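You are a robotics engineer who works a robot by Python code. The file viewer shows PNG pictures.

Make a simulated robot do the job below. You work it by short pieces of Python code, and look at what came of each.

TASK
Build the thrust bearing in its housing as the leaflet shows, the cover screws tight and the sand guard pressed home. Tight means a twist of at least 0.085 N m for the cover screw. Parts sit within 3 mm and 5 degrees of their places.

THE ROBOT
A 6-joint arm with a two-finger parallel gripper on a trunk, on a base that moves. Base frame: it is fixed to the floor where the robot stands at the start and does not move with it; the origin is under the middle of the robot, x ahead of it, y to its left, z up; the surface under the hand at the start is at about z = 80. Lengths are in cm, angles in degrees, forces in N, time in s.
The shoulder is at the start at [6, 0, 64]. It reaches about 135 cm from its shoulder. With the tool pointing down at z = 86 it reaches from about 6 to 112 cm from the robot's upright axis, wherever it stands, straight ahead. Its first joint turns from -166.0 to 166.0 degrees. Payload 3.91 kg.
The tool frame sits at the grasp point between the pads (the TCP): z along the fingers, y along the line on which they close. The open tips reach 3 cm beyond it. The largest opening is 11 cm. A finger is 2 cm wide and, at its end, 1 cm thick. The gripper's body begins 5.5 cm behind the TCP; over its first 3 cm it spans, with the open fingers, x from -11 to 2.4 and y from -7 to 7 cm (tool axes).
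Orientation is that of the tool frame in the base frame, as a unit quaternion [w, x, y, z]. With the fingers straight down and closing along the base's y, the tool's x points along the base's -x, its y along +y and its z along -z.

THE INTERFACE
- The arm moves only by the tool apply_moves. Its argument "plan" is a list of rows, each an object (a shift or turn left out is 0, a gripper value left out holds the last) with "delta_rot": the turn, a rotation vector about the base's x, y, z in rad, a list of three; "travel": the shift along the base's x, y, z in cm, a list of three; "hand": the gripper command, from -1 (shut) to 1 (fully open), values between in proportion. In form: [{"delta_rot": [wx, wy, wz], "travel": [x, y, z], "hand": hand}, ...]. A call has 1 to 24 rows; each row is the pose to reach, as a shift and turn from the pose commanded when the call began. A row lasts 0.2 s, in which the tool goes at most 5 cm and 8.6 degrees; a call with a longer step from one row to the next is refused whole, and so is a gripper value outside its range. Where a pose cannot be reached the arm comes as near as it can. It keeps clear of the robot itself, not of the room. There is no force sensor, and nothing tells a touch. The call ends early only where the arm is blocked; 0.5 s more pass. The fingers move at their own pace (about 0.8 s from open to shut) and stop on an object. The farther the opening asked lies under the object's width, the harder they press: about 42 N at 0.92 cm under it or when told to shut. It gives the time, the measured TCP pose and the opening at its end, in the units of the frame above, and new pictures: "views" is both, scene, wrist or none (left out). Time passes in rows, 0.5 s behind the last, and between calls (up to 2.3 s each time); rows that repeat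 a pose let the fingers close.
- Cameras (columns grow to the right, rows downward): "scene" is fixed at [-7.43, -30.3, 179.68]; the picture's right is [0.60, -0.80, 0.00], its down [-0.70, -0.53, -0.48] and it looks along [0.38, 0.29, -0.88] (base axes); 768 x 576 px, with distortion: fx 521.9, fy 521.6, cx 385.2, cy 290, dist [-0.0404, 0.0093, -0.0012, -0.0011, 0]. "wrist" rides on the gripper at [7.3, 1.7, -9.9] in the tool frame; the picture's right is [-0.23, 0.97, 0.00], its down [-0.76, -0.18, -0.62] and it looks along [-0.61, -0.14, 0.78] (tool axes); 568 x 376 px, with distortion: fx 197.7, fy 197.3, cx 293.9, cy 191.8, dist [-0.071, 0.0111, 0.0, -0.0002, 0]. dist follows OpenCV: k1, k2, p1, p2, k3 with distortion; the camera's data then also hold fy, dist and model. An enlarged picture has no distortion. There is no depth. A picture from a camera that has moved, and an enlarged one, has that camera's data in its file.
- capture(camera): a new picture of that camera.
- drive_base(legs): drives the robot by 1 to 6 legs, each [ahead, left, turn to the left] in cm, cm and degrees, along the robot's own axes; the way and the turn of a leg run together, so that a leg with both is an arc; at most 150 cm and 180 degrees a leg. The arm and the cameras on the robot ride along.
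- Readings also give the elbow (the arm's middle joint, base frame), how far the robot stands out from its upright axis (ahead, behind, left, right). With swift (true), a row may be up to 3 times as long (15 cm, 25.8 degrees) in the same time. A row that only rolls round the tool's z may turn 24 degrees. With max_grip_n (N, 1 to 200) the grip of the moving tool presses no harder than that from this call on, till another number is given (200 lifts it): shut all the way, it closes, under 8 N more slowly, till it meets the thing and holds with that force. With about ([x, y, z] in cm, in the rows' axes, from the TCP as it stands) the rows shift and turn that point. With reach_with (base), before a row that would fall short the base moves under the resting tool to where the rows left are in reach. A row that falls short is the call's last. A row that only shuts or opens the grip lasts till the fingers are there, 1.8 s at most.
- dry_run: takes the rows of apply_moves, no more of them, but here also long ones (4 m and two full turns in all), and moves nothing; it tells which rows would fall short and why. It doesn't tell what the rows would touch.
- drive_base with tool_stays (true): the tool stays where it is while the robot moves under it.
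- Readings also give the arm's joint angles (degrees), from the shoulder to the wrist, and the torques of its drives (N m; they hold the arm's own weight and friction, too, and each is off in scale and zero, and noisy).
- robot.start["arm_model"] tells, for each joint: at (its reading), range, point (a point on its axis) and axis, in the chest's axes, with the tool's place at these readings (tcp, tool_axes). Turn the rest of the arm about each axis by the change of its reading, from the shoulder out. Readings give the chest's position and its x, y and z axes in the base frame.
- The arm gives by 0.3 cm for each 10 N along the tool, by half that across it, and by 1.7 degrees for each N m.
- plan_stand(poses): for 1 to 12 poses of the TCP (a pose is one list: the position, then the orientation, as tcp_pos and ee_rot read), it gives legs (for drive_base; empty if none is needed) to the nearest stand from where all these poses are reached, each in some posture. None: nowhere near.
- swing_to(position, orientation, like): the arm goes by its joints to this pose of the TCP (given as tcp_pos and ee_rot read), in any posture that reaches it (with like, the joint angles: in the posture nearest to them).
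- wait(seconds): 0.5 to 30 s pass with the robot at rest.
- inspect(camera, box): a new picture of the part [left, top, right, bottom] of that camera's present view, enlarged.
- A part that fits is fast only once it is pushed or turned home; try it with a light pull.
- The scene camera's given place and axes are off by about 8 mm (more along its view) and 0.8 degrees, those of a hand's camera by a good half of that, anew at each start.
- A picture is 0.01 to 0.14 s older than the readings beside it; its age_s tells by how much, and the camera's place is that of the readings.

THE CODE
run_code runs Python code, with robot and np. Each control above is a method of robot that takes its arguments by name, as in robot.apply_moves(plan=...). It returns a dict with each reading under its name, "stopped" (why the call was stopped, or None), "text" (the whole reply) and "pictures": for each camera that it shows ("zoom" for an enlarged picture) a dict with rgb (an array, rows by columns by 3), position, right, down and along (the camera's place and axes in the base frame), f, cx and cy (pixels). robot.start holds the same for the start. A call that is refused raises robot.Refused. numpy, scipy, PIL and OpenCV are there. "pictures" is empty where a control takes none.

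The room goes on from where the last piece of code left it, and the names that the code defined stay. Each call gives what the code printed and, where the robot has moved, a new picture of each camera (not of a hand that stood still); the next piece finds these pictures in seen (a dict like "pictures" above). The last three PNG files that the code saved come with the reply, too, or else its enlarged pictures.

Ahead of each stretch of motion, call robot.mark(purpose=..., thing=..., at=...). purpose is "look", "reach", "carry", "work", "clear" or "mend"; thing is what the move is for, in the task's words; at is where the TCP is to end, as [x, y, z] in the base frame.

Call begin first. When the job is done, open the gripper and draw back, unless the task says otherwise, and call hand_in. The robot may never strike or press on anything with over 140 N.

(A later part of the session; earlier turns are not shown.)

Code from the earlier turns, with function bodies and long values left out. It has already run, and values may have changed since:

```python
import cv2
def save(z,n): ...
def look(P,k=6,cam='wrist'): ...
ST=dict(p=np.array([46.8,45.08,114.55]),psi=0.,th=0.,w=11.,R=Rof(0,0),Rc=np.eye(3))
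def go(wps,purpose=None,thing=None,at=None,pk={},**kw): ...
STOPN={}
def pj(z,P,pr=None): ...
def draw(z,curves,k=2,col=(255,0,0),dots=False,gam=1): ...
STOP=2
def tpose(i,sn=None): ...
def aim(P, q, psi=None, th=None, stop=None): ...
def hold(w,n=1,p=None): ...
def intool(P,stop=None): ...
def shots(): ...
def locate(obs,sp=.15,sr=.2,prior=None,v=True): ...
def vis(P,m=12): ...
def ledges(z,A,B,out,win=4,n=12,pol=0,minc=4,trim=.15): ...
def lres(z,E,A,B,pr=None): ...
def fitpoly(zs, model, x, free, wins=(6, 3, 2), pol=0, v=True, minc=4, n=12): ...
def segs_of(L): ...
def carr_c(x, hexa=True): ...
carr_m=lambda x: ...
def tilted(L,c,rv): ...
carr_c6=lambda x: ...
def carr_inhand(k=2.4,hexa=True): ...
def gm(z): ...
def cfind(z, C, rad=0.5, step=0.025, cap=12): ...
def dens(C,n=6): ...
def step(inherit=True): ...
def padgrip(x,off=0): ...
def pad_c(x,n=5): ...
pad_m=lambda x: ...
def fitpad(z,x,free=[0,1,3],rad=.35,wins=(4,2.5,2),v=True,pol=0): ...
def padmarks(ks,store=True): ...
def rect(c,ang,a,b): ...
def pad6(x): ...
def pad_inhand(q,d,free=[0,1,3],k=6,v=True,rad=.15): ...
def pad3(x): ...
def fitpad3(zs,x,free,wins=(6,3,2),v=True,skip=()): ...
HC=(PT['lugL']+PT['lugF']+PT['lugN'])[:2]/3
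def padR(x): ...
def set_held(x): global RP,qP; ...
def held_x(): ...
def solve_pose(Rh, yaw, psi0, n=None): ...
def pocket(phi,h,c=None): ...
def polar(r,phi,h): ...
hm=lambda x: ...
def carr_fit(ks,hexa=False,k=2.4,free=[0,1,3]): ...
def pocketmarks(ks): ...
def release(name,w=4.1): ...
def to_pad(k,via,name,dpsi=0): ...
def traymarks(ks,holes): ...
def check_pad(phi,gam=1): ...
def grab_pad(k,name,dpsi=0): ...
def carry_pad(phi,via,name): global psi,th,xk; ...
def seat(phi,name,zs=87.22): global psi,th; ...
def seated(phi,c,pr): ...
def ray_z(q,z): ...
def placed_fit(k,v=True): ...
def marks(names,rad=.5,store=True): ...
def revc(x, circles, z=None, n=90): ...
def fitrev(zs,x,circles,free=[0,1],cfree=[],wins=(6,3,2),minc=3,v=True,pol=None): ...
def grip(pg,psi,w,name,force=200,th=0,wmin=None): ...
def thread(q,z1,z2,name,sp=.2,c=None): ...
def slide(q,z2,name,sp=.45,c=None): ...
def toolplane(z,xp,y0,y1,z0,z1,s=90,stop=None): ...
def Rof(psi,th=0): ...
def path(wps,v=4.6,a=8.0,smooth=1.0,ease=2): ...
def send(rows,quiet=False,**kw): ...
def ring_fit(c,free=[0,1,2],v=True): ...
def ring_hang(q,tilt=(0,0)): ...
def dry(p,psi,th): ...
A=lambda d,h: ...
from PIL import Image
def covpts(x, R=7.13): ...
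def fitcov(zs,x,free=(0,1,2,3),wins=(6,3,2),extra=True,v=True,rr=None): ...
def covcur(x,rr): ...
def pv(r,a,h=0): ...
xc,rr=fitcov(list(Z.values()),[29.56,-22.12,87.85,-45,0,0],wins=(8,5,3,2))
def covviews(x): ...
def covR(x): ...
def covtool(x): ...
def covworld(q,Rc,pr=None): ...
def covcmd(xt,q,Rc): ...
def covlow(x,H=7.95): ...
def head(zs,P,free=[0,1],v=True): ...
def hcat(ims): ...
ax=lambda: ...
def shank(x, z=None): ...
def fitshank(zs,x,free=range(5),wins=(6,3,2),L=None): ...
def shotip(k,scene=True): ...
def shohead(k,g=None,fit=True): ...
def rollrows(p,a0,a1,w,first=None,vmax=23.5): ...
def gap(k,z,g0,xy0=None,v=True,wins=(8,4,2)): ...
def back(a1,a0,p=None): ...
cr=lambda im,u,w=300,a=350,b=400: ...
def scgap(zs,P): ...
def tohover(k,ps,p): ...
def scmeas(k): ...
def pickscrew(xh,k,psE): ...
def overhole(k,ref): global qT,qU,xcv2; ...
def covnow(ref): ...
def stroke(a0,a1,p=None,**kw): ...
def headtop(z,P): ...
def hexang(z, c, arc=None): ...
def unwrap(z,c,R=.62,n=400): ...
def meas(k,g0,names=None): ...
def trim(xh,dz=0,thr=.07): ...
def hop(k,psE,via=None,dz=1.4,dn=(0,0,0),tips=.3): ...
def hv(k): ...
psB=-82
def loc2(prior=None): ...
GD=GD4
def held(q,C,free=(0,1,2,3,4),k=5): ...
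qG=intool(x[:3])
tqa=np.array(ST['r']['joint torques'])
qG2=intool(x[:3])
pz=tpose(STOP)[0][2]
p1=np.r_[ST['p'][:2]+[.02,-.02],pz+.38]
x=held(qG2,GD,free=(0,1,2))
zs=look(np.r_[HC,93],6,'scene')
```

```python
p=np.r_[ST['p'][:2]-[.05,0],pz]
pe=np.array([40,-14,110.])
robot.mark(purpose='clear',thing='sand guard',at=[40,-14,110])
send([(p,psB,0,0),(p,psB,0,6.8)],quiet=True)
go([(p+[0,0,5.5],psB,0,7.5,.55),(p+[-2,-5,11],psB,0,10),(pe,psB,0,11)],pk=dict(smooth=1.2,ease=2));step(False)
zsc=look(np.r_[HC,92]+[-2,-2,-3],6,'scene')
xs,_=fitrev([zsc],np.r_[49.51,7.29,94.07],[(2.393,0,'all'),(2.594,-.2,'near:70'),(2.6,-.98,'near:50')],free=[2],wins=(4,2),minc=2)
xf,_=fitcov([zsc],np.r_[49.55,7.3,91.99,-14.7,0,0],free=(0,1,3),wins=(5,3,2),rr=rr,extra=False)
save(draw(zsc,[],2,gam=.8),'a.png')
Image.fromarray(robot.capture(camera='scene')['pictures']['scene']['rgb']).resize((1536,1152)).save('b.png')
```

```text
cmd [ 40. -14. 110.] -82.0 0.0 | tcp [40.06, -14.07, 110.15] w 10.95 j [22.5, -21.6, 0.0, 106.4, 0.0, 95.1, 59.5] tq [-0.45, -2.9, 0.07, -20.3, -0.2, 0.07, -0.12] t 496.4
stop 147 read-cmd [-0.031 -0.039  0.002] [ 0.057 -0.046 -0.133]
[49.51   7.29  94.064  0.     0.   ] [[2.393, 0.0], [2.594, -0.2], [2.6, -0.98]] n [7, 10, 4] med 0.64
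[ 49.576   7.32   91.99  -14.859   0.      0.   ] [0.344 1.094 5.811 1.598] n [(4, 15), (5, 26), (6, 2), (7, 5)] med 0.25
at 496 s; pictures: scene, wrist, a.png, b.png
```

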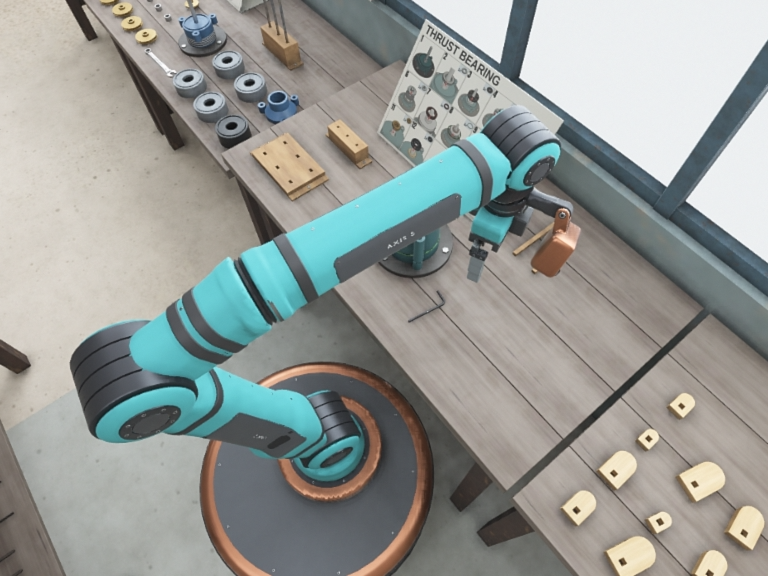

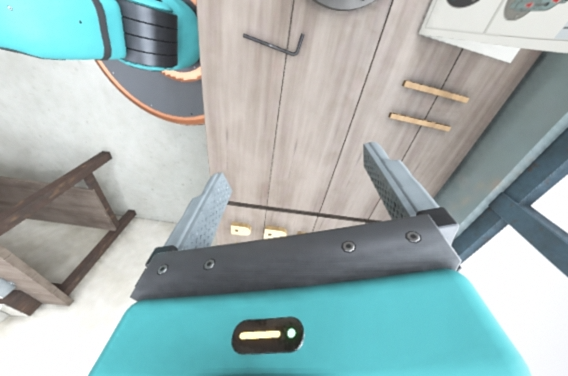

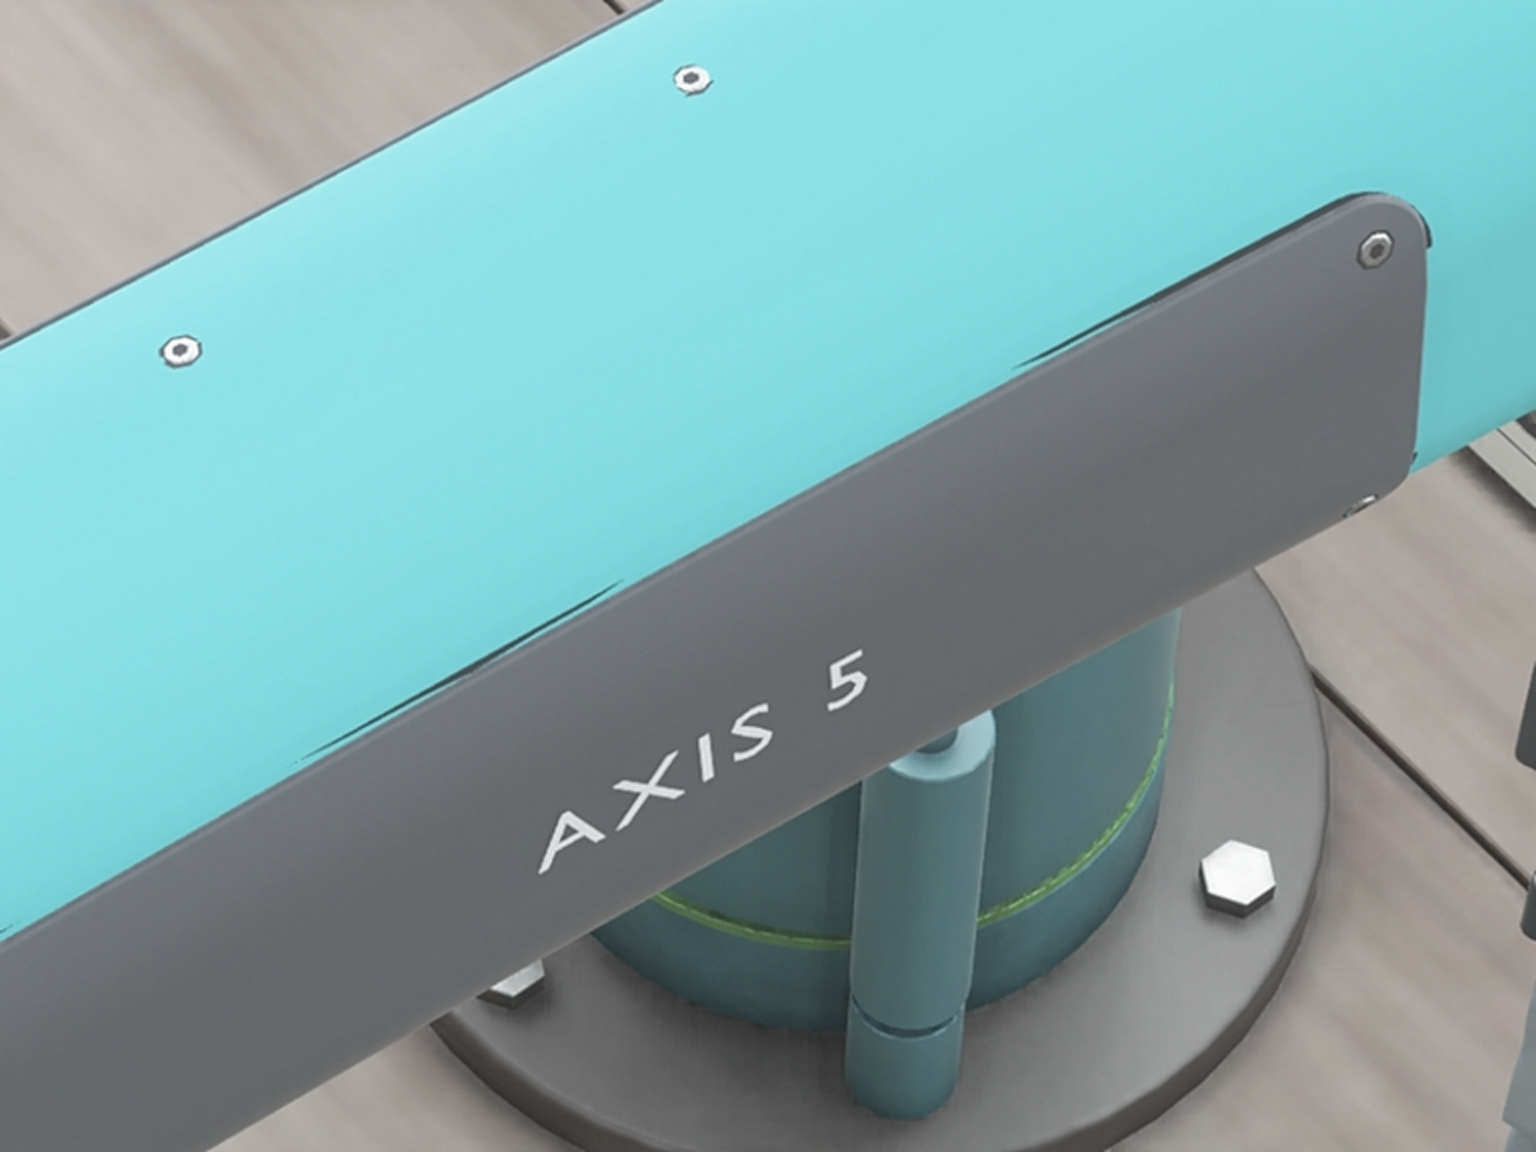

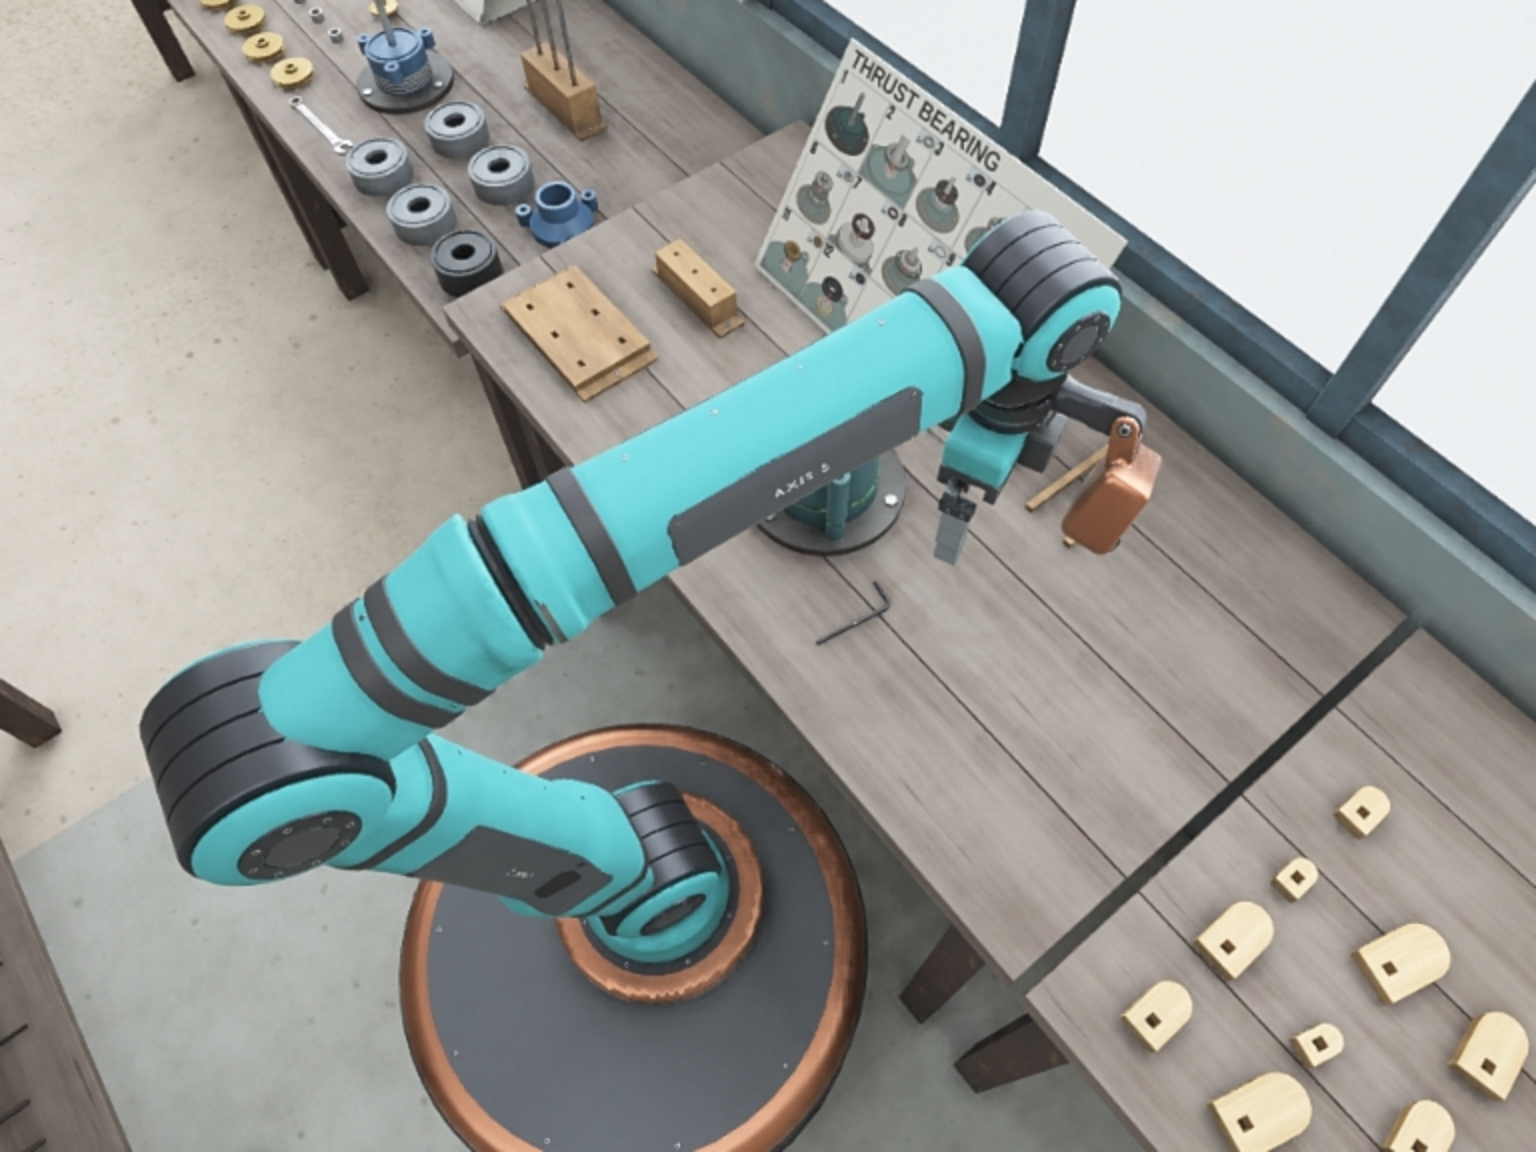

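```python
go([(np.array([33,-30,106.]),psB,0,11)],'look','thrust bearing',pk=dict(smooth=1,ease=2));step(False)
zsc=look(np.r_[HC,92]+[-2,-2,-3],6,'scene')
xs,_=fitrev([zsc],np.r_[49.51,7.29,94.07],[(2.393,0,'all'),(2.594,-.2,'near:70'),(2.6,-.98,'near:50')],free=[2],wins=(4,2),minc=2)
xf,_=fitcov([zsc],np.r_[49.55,7.3,91.99,-14.7,0,0],free=(0,1,3),wins=(5,3,2),rr=rr,extra=False)
save(draw(zsc,[],2,gam=.8),'a.png')
zl=robot.inspect(camera='scene',box=[410,140,510,225])['pictures']['zoom'];save(cv2.resize((255*(zl['rgb']/255.)**.7).astype('u1'),None,fx=2,fy=2,interpolation=cv2.INTER_CUBIC),'b.png')
```

```text
cmd [ 33. -30. 106.] -82.0 0.0 | tcp [32.86, -30.09, 106.07] w 10.95 j [48.5, -18.7, 0.0, 108.5, 0.1, 89.9, 33.5] tq [-1.42, -6.67, 0.01, -20.07, -0.23, -0.14, -0.06] t 498.2
stop 148 read-cmd [-0.177 -0.129  0.097] [-0.003 -0.24  -0.131]
[49.51   7.29  94.208  0.     0.   ] [[2.393, 0.0], [2.594, -0.2], [2.6, -0.98]] n [75, 42, 44] med 0.14
[ 49.571   7.296  91.99  -14.723   0.      0.   ] [0.344 1.094 5.811 1.598] n [(0, 24), (1, 49), (2, 26), (3, 53), (4, 30), (5, 60), (6, 114), (7, 9)] med 0.33
at 498 s; pictures: scene, wrist, a.png, b.png
```

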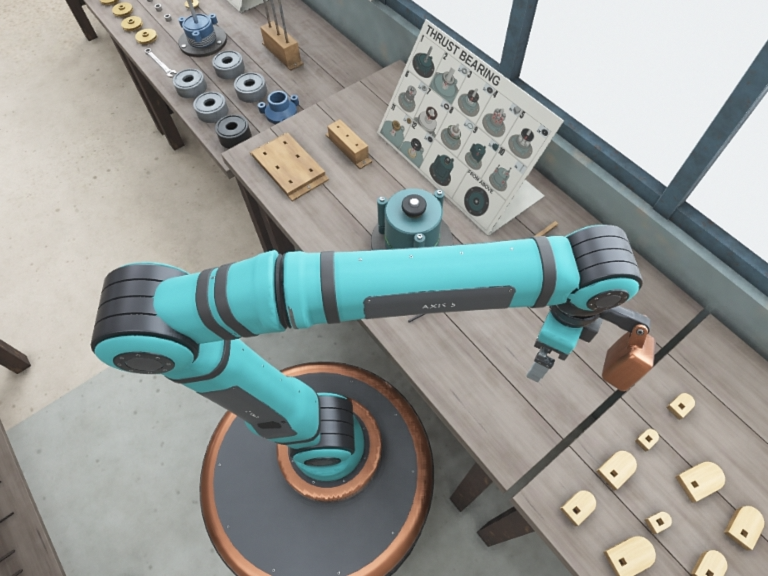

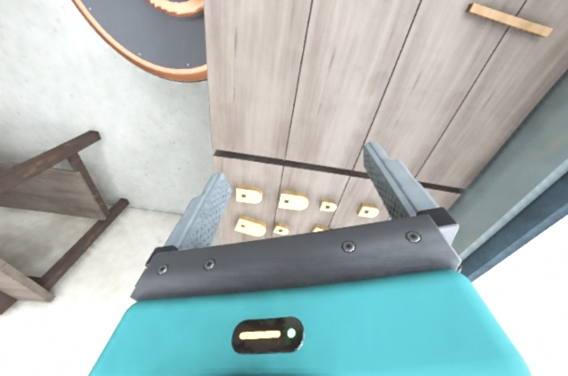

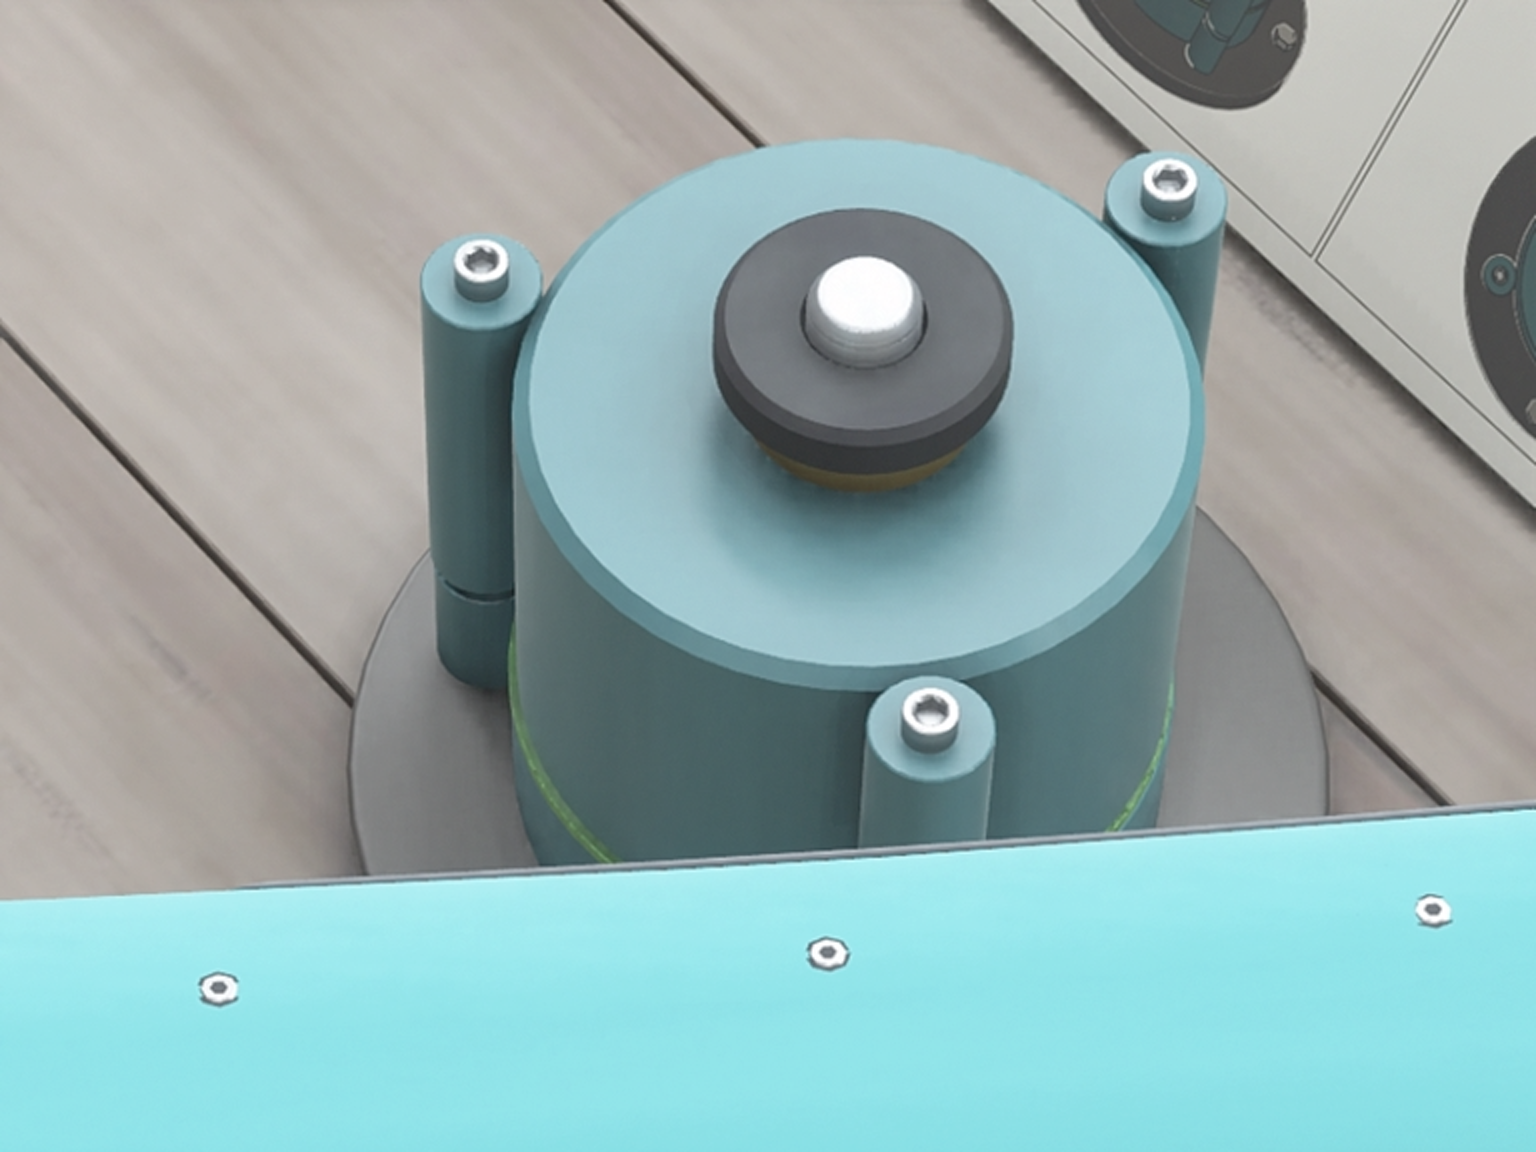

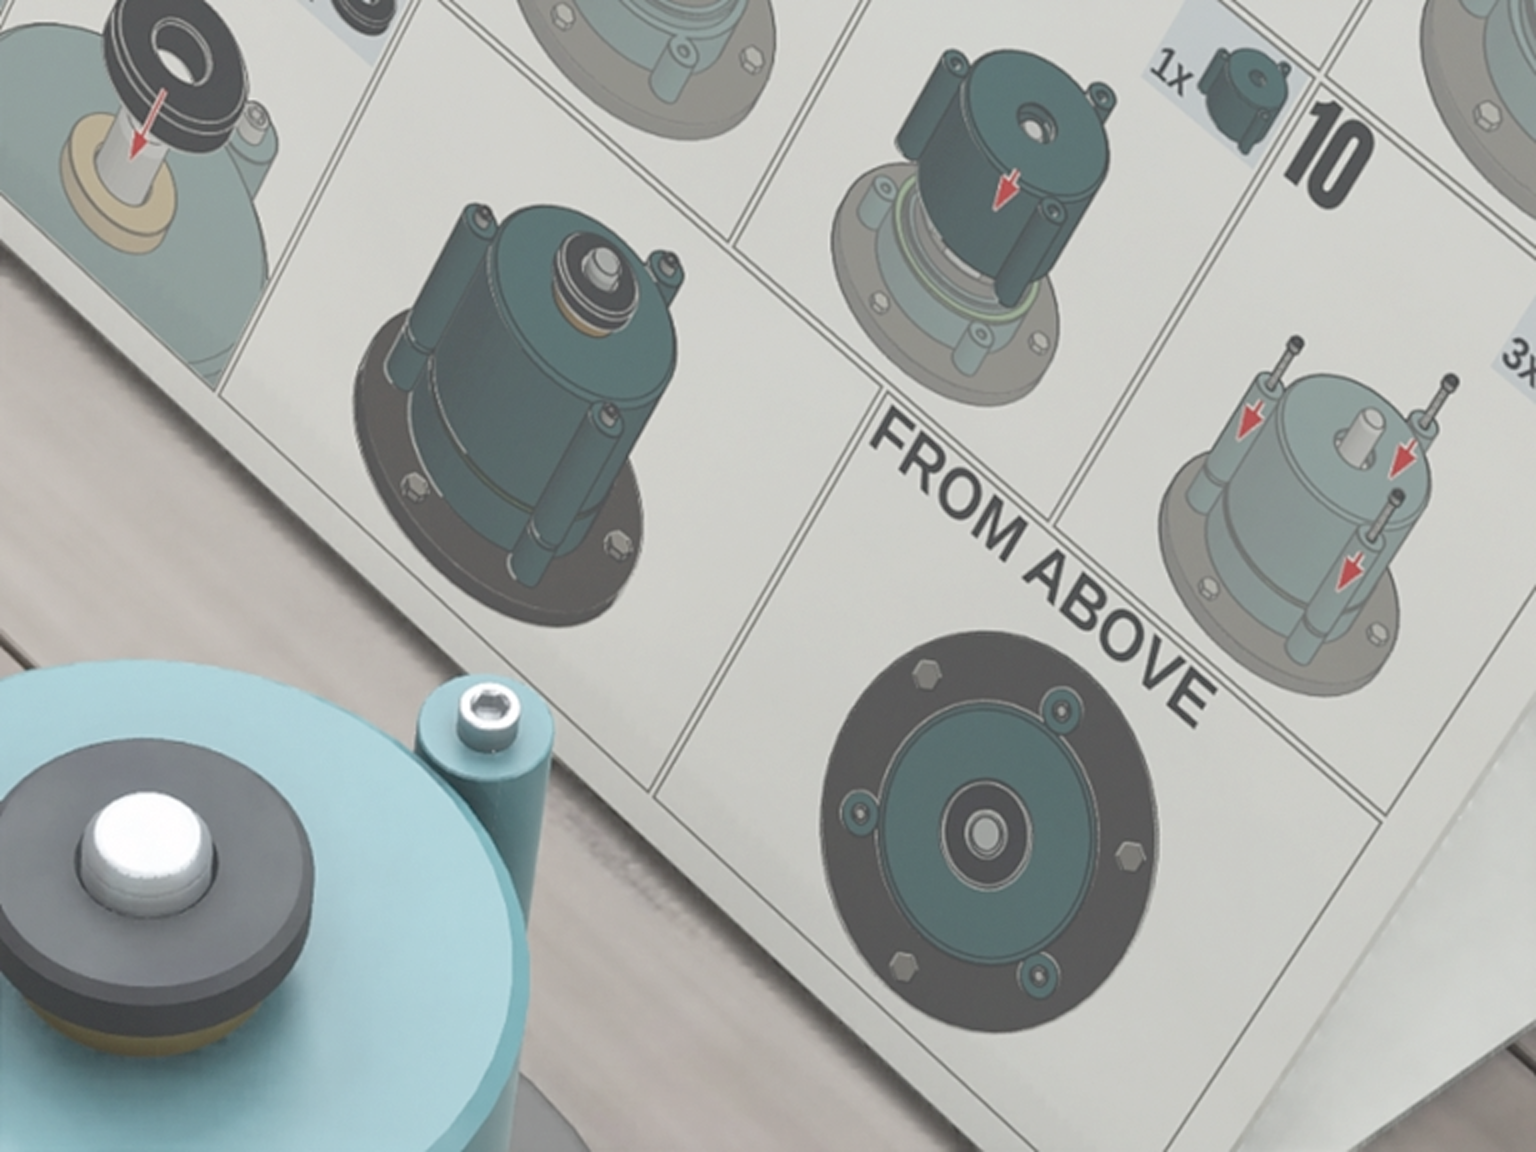

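```python
zn=look(np.r_[HC,93],6,'scene')
C=[(2.393,0,'near:50'),(2.594,-.2,'near:50'),(2.6,-.98,'near:50')]
xa,_=fitrev([zs],np.r_[49.51,7.29,94.08],C,free=[2],wins=(4,2),minc=2)
xb_,_=fitrev([zn],np.r_[49.51,7.29,94.15],C,free=[2],wins=(4,2),minc=2)
xc_,_=fitrev([zn],xb_,[(2.393,0,'all'),(2.594,-.2,'near:80'),(2.6,-.98,'near:50'),(1.107,0,'near:100')],free=[0,1,3,4],wins=(3,2),minc=2)
xsft,_=fitrev([zn],np.r_[49.52,7.3,94.811],[(.81,0,'all')],free=[0,1],wins=(3,2))
xbu,_=fitrev([zn],np.r_[49.53,7.3,92.75],[(2.13,-.705,'near:35')],free=[2],wins=(3,2),minc=2)
xbu0,_=fitrev([zs],np.r_[49.53,7.3,92.75],[(2.13,-.705,'near:35')],free=[2],wins=(3,2),minc=2)
save(hcat([cr(draw(z,revc(xa,C,z),5,gam=.6),pj(z,xa[:3])*5,450,400,520) for z in(zs,zn)]),'a.png')
```

```text
[49.51   7.29  94.076  0.     0.   ] [[2.393, 0.0], [2.594, -0.2], [2.6, -0.98]] n [26, 25, 30] med 0.11
[49.51   7.29  94.197  0.     0.   ] [[2.393, 0.0], [2.594, -0.2], [2.6, -0.98]] n [45, 45, 43] med 0.07
[49.521  7.301 94.197  0.492 -0.517] [[2.393, 0.0], [2.594, -0.2], [2.6, -0.98], [1.107, 0.0]] n [78, 41, 43, 38] med 0.16
[49.536  7.31  94.811  0.     0.   ] [[0.81, 0.0]] n [90] med 0.22
[49.53   7.3   92.778  0.     0.   ] [[2.13, -0.705]] n [45] med 0.18
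[49.53  7.3  92.77  0.    0.  ] [[2.13, -0.705]] n [29] med 0.18
at 498 s; pictures: a.png
```

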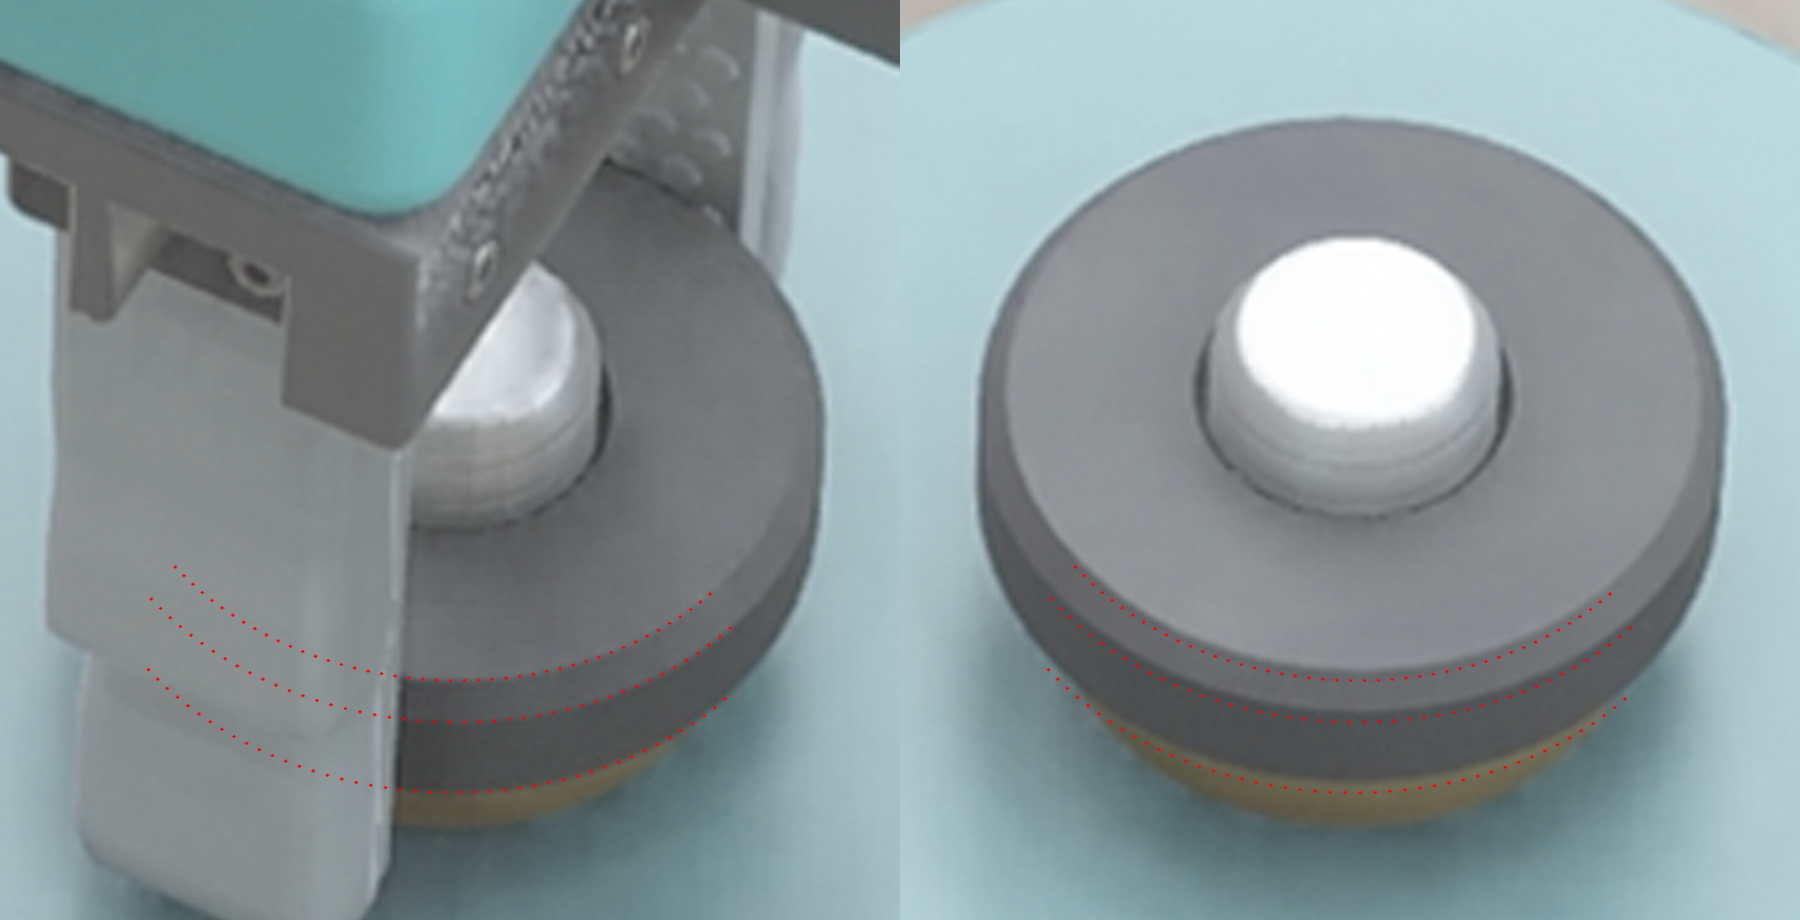

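```python
import inspect as _i
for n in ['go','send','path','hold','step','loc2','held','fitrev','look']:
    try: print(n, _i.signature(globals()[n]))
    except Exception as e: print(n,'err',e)
print({k:(v if k!='r' else None) for k,v in ST.items()})
print(ST['r'].keys())
print(HC, psB, STOP)
L=look(np.r_[HC,93],6,'scene')
res=fitrev([L],np.r_[49.51,7.29,94.15],[(2.393,0,'near:50'),(2.594,-.2,'near:50'),(2.6,-.98,'near:50')],free=[2],wins=(4,2),minc=2)
print(res)
print(type(L), L.keys() if hasattr(L,'keys') else None)
save(L['rgb'],'a.png')
```

```text
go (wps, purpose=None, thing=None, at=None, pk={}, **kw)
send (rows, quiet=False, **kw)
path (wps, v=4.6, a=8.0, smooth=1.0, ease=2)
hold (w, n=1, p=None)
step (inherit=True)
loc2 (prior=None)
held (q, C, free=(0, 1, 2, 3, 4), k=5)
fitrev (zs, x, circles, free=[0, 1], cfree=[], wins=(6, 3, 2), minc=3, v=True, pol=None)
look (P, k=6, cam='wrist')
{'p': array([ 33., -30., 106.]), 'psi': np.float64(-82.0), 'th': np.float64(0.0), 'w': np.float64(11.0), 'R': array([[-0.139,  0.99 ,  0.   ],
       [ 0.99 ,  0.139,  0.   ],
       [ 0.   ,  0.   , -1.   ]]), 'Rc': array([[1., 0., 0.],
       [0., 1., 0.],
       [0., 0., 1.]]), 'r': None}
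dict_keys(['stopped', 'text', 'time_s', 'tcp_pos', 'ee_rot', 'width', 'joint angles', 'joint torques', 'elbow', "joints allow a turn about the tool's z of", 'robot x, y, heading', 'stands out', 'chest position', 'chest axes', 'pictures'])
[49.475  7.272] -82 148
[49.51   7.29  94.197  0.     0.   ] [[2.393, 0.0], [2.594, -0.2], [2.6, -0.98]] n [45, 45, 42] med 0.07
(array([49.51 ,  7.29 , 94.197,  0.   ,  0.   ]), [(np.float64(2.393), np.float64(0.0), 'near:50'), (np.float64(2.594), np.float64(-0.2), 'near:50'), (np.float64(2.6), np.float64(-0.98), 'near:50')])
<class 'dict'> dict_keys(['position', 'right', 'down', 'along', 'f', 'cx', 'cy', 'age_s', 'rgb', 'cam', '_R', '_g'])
at 498 s; pictures: a.png
```

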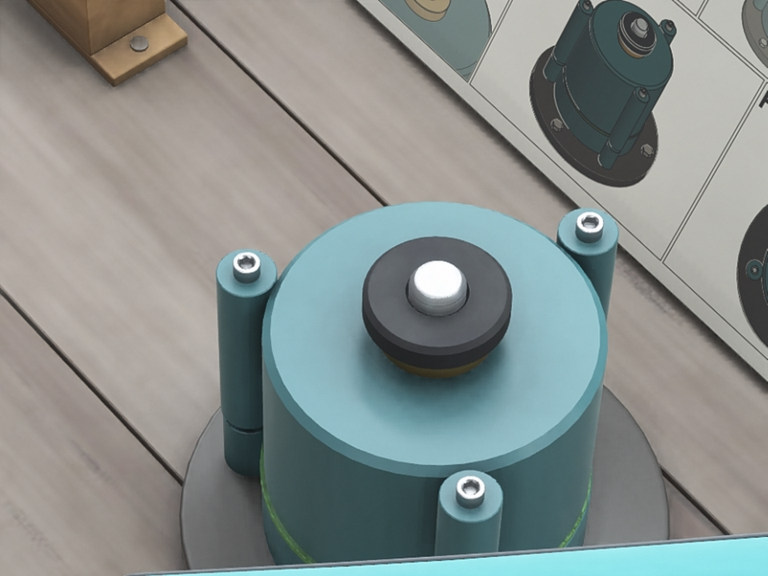

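```python
c=robot.capture(camera='scene')['pictures']['scene']
save(c['rgb'],'b.png')
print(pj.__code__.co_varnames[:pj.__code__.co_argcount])
u=pj(c,np.r_[HC,93]); print(u)
```

```text
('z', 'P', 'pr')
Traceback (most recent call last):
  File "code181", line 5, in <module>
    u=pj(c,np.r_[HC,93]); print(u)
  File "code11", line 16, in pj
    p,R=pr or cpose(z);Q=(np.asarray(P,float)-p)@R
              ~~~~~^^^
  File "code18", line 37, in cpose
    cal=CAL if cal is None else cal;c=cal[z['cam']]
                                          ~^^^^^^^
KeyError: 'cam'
at 498 s; pictures: b.png
```

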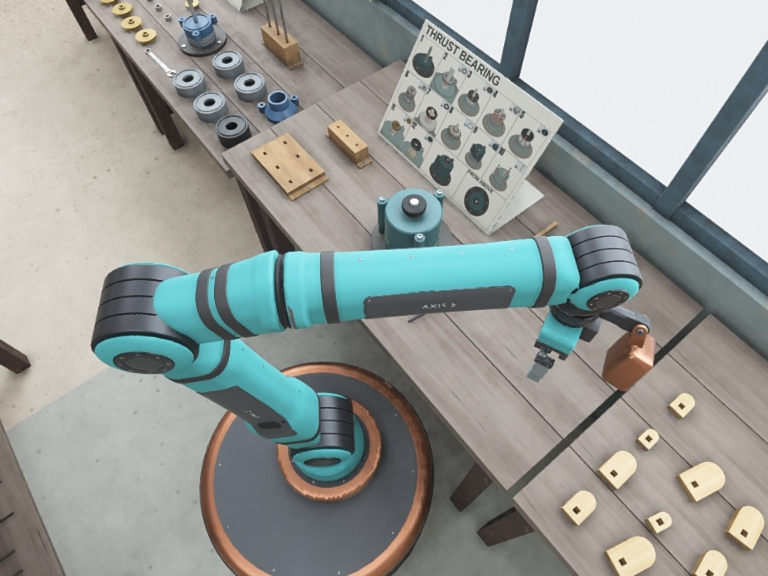

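```python
z1=robot.inspect(camera='scene',box=[378,115,468,190])['pictures']['zoom']
z2=robot.inspect(camera='scene',box=[410,135,470,190])['pictures']['zoom']
save(z1['rgb'],'a.png'); save(z2['rgb'],'b.png')
```

```text
at 498 s; pictures: a.png, b.png
```

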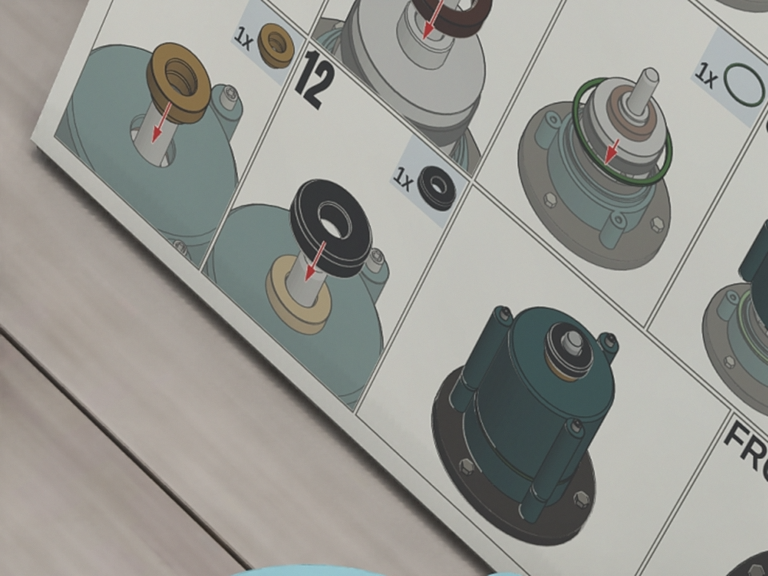

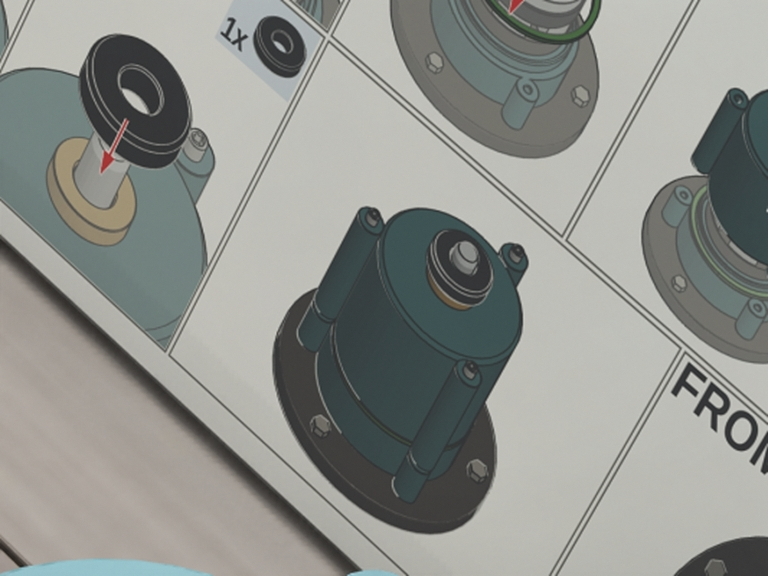

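```python
go([(np.r_[47.5,2.5,102.0],psB,0,2.7),(np.r_[49.62,7.22,100.0],psB,0,2.7),(np.r_[49.62,7.22,98.2],psB,0,2.7,0.5)],'reach','sand guard',at=[49.6,7.2,98.2])
step(True)
r=ST['r'];print(r['tcp_pos'],r['width'],r['joint torques'],r['stopped'])
print(loc2())
Lw=look(np.r_[HC,94.5],3,'wrist'); Ls=look(np.r_[HC,94],6,'scene')
save(Lw['rgb'],'a.png'); save(Ls['rgb'],'b.png')
```

```text
cmd [49.62  7.22 98.2 ] -82.0 0.0 | tcp [49.42, 7.13, 98.12] w 2.75 j [-9.4, -15.0, 0.0, 113.9, -0.1, 81.1, 91.5] tq [-0.33, -9.34, 0.01, -20.32, -0.15, -0.12, -0.13] t 501.3
stop 149 read-cmd [-0.3    0.148 -0.055] [-0.03   0.063 -0.216]
[49.42, 7.13, 98.12] 2.75 [-0.33, -9.34, 0.01, -20.32, -0.15, -0.12, -0.13] None
marks [('boltF', [0.03, -0.05])]
hL [ 0.025 -0.074] 18.6
hF [ 0.059 -0.063] 16.4
hN weak 1.2914256751447775
located [-0.042  0.071 -0.022 -0.077  0.03  -0.102] res px [0.  0.5 0.2]
None
at 501 s; pictures: scene, wrist, a.png, b.png
```

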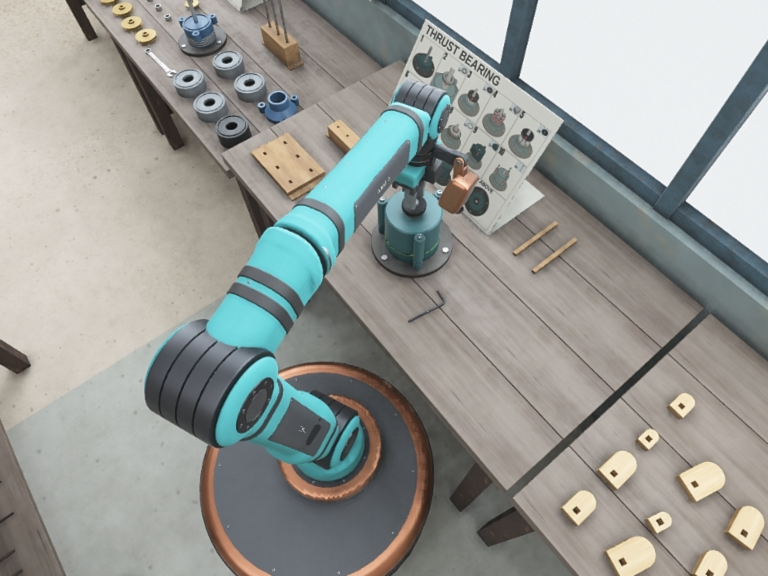

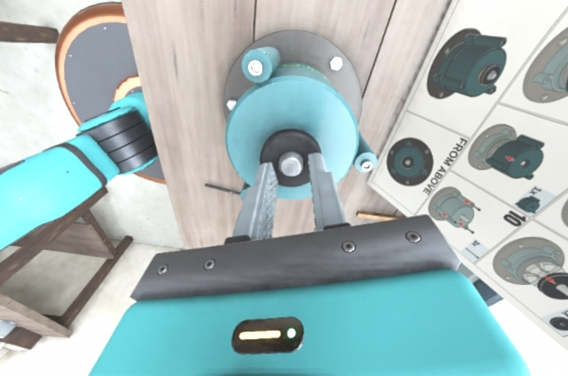

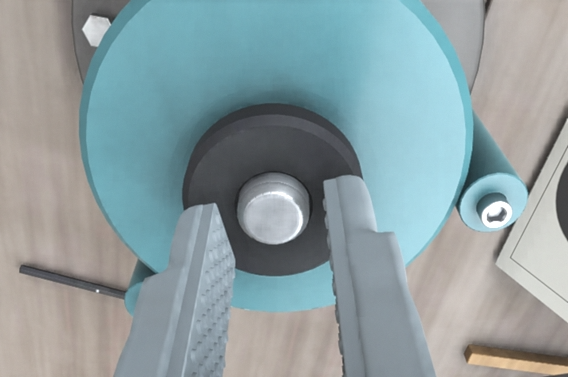

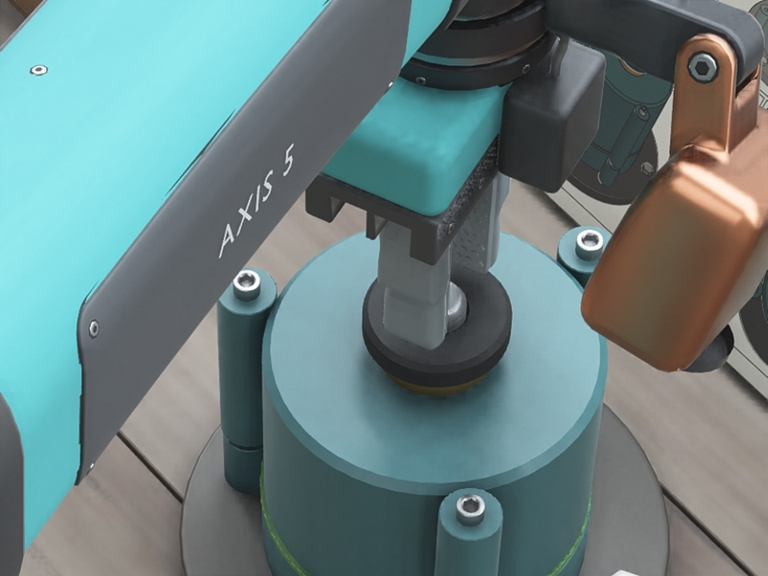

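```python
tq0=np.array(ST['r']['joint torques'])
robot.mark(purpose='work',thing='sand guard',at=[49.57,7.22,96.9])
P=lambda z: np.r_[49.57,7.22,z]
send([(P(z),psB,0,2.7) for z in (97.7,97.3,96.95,96.6,96.3,96.0,95.75,95.6)])
step(True)
r=ST['r'];print(r['tcp_pos'],r['width'],np.array(r['joint torques'])-tq0,r['stopped'])
def gtop(z0=94.1):
    L=look(np.r_[HC,93],6,'scene')
    res=fitrev([L],np.r_[49.51,7.29,z0],[(2.393,0,'near:50'),(2.594,-.2,'near:50'),(2.6,-.98,'near:50')],free=[2],wins=(4,2),minc=2)
    return L,res
L2,res=gtop()
save(hcat([L['rgb'][190:420,330:550],L2['rgb'][190:420,330:550]]),'a.png')
```

```text
cmd [49.57  7.22 95.6 ] -82 0 | tcp [49.25, 7.01, 97.38] w 2.76 j [-9.4, -14.9, 0.0, 114.9, -0.1, 79.9, 91.6] tq [-0.09, 6.27, 0.03, 2.67, -0.33, 0.53, -0.11] t 503.2
stop 150 read-cmd [-0.176  0.079  1.665] [ 0.093 -0.207 -0.234]
[49.25, 7.01, 97.38] 2.76 [ 0.24 15.61  0.02 22.99 -0.18  0.65  0.02] None
[49.51   7.29  94.069  0.     0.   ] [[2.393, 0.0], [2.594, -0.2], [2.6, -0.98]] n [39, 45, 42] med 0.14
at 503 s; pictures: scene, wrist, a.png
```

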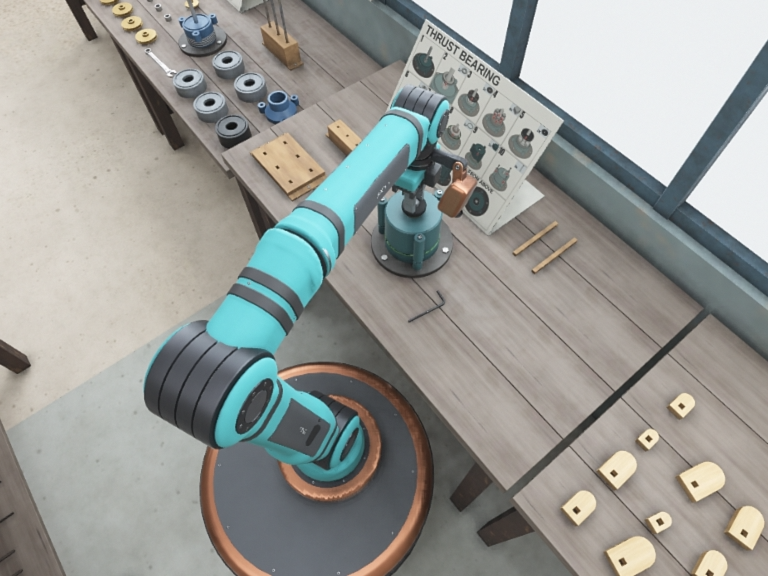

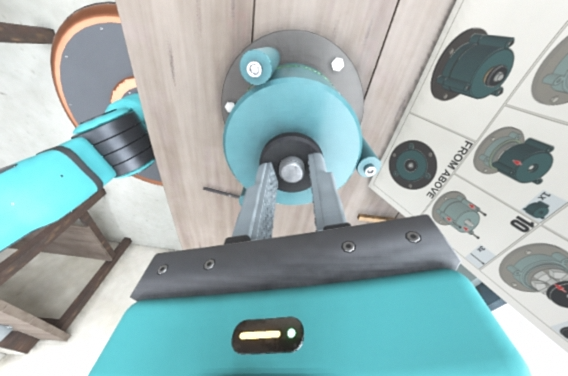

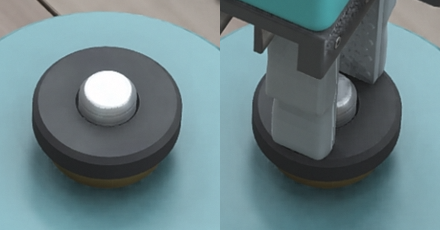

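```python
send([(P(z),psB,0,2.7) for z in (95.3,95.0,94.8,94.65)])
step(True)
r=ST['r'];print(r['tcp_pos'],r['width'],np.array(r['joint torques'])-tq0,r['stopped'])
L3,res=gtop()
big=lambda im: np.array(__import__('PIL.Image',fromlist=['x']).fromarray(im).resize((im.shape[1]*2,im.shape[0]*2),3))
save(hcat([big(x['rgb'][220:400,350:530]) for x in (L,L2,L3)]),'a.png')
```

```text
cmd [49.57  7.22 94.65] -82 0 | tcp [49.24, 7.01, 97.37] w 2.76 j [-9.4, -14.9, 0.0, 114.9, -0.1, 79.9, 91.6] tq [-1.4, 14.89, -0.25, 16.74, -0.03, 1.38, -0.02] t 504.3
stop 151 read-cmd [-0.187  0.08   2.614] [ 0.099 -0.258 -0.233]
[49.24, 7.01, 97.37] 2.76 [-1.07 24.23 -0.26 37.06  0.12  1.5   0.11] None
[49.51   7.29  94.068  0.     0.   ] [[2.393, 0.0], [2.594, -0.2], [2.6, -0.98]] n [41, 45, 43] med 0.14
at 504 s; pictures: scene, wrist, a.png
```

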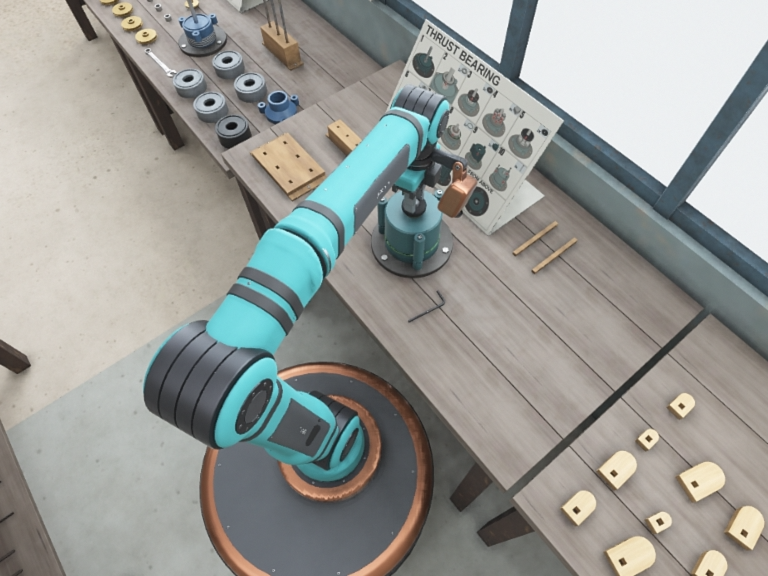

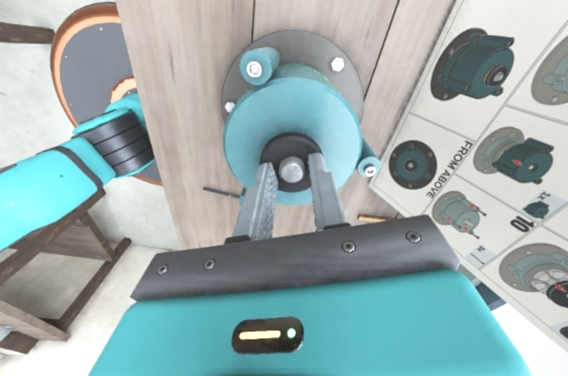

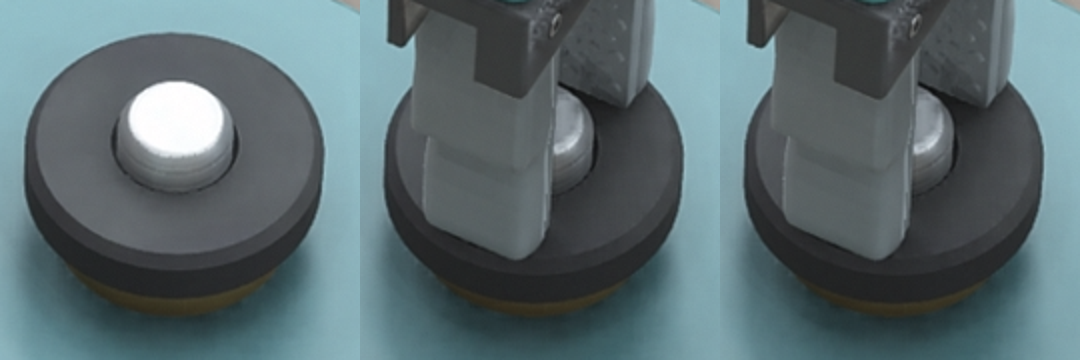

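```python
robot.mark(purpose='clear',thing='sand guard',at=[49.57,7.22,98.6])
send([(P(z),psB,0,2.7) for z in (95.3,96.1,96.9,97.6,98.2,98.6)])
step(True)
r=ST['r'];print(r['tcp_pos'],r['width'],np.array(r['joint torques'])-tq0,r['stopped'])
L4,res=gtop()
save(hcat([big(x['rgb'][220:400,350:530]) for x in (L,L3,L4)]),'a.png')
```

```text
cmd [49.57  7.22 98.6 ] -82 0 | tcp [49.51, 7.14, 98.5] w 2.75 j [-9.4, -15.0, 0.0, 113.5, -0.1, 81.6, 91.6] tq [-0.08, -10.3, 0.26, -20.93, -0.18, 0.03, -0.12] t 505.9
stop 152 read-cmd [-0.325  0.045  0.029] [-0.049  0.17  -0.267]
[49.51, 7.14, 98.5] 2.75 [ 0.25 -0.96  0.25 -0.61 -0.03  0.15  0.01] None
[49.51   7.29  94.074  0.     0.   ] [[2.393, 0.0], [2.594, -0.2], [2.6, -0.98]] n [45, 45, 42] med 0.09
at 506 s; pictures: scene, wrist, a.png
```

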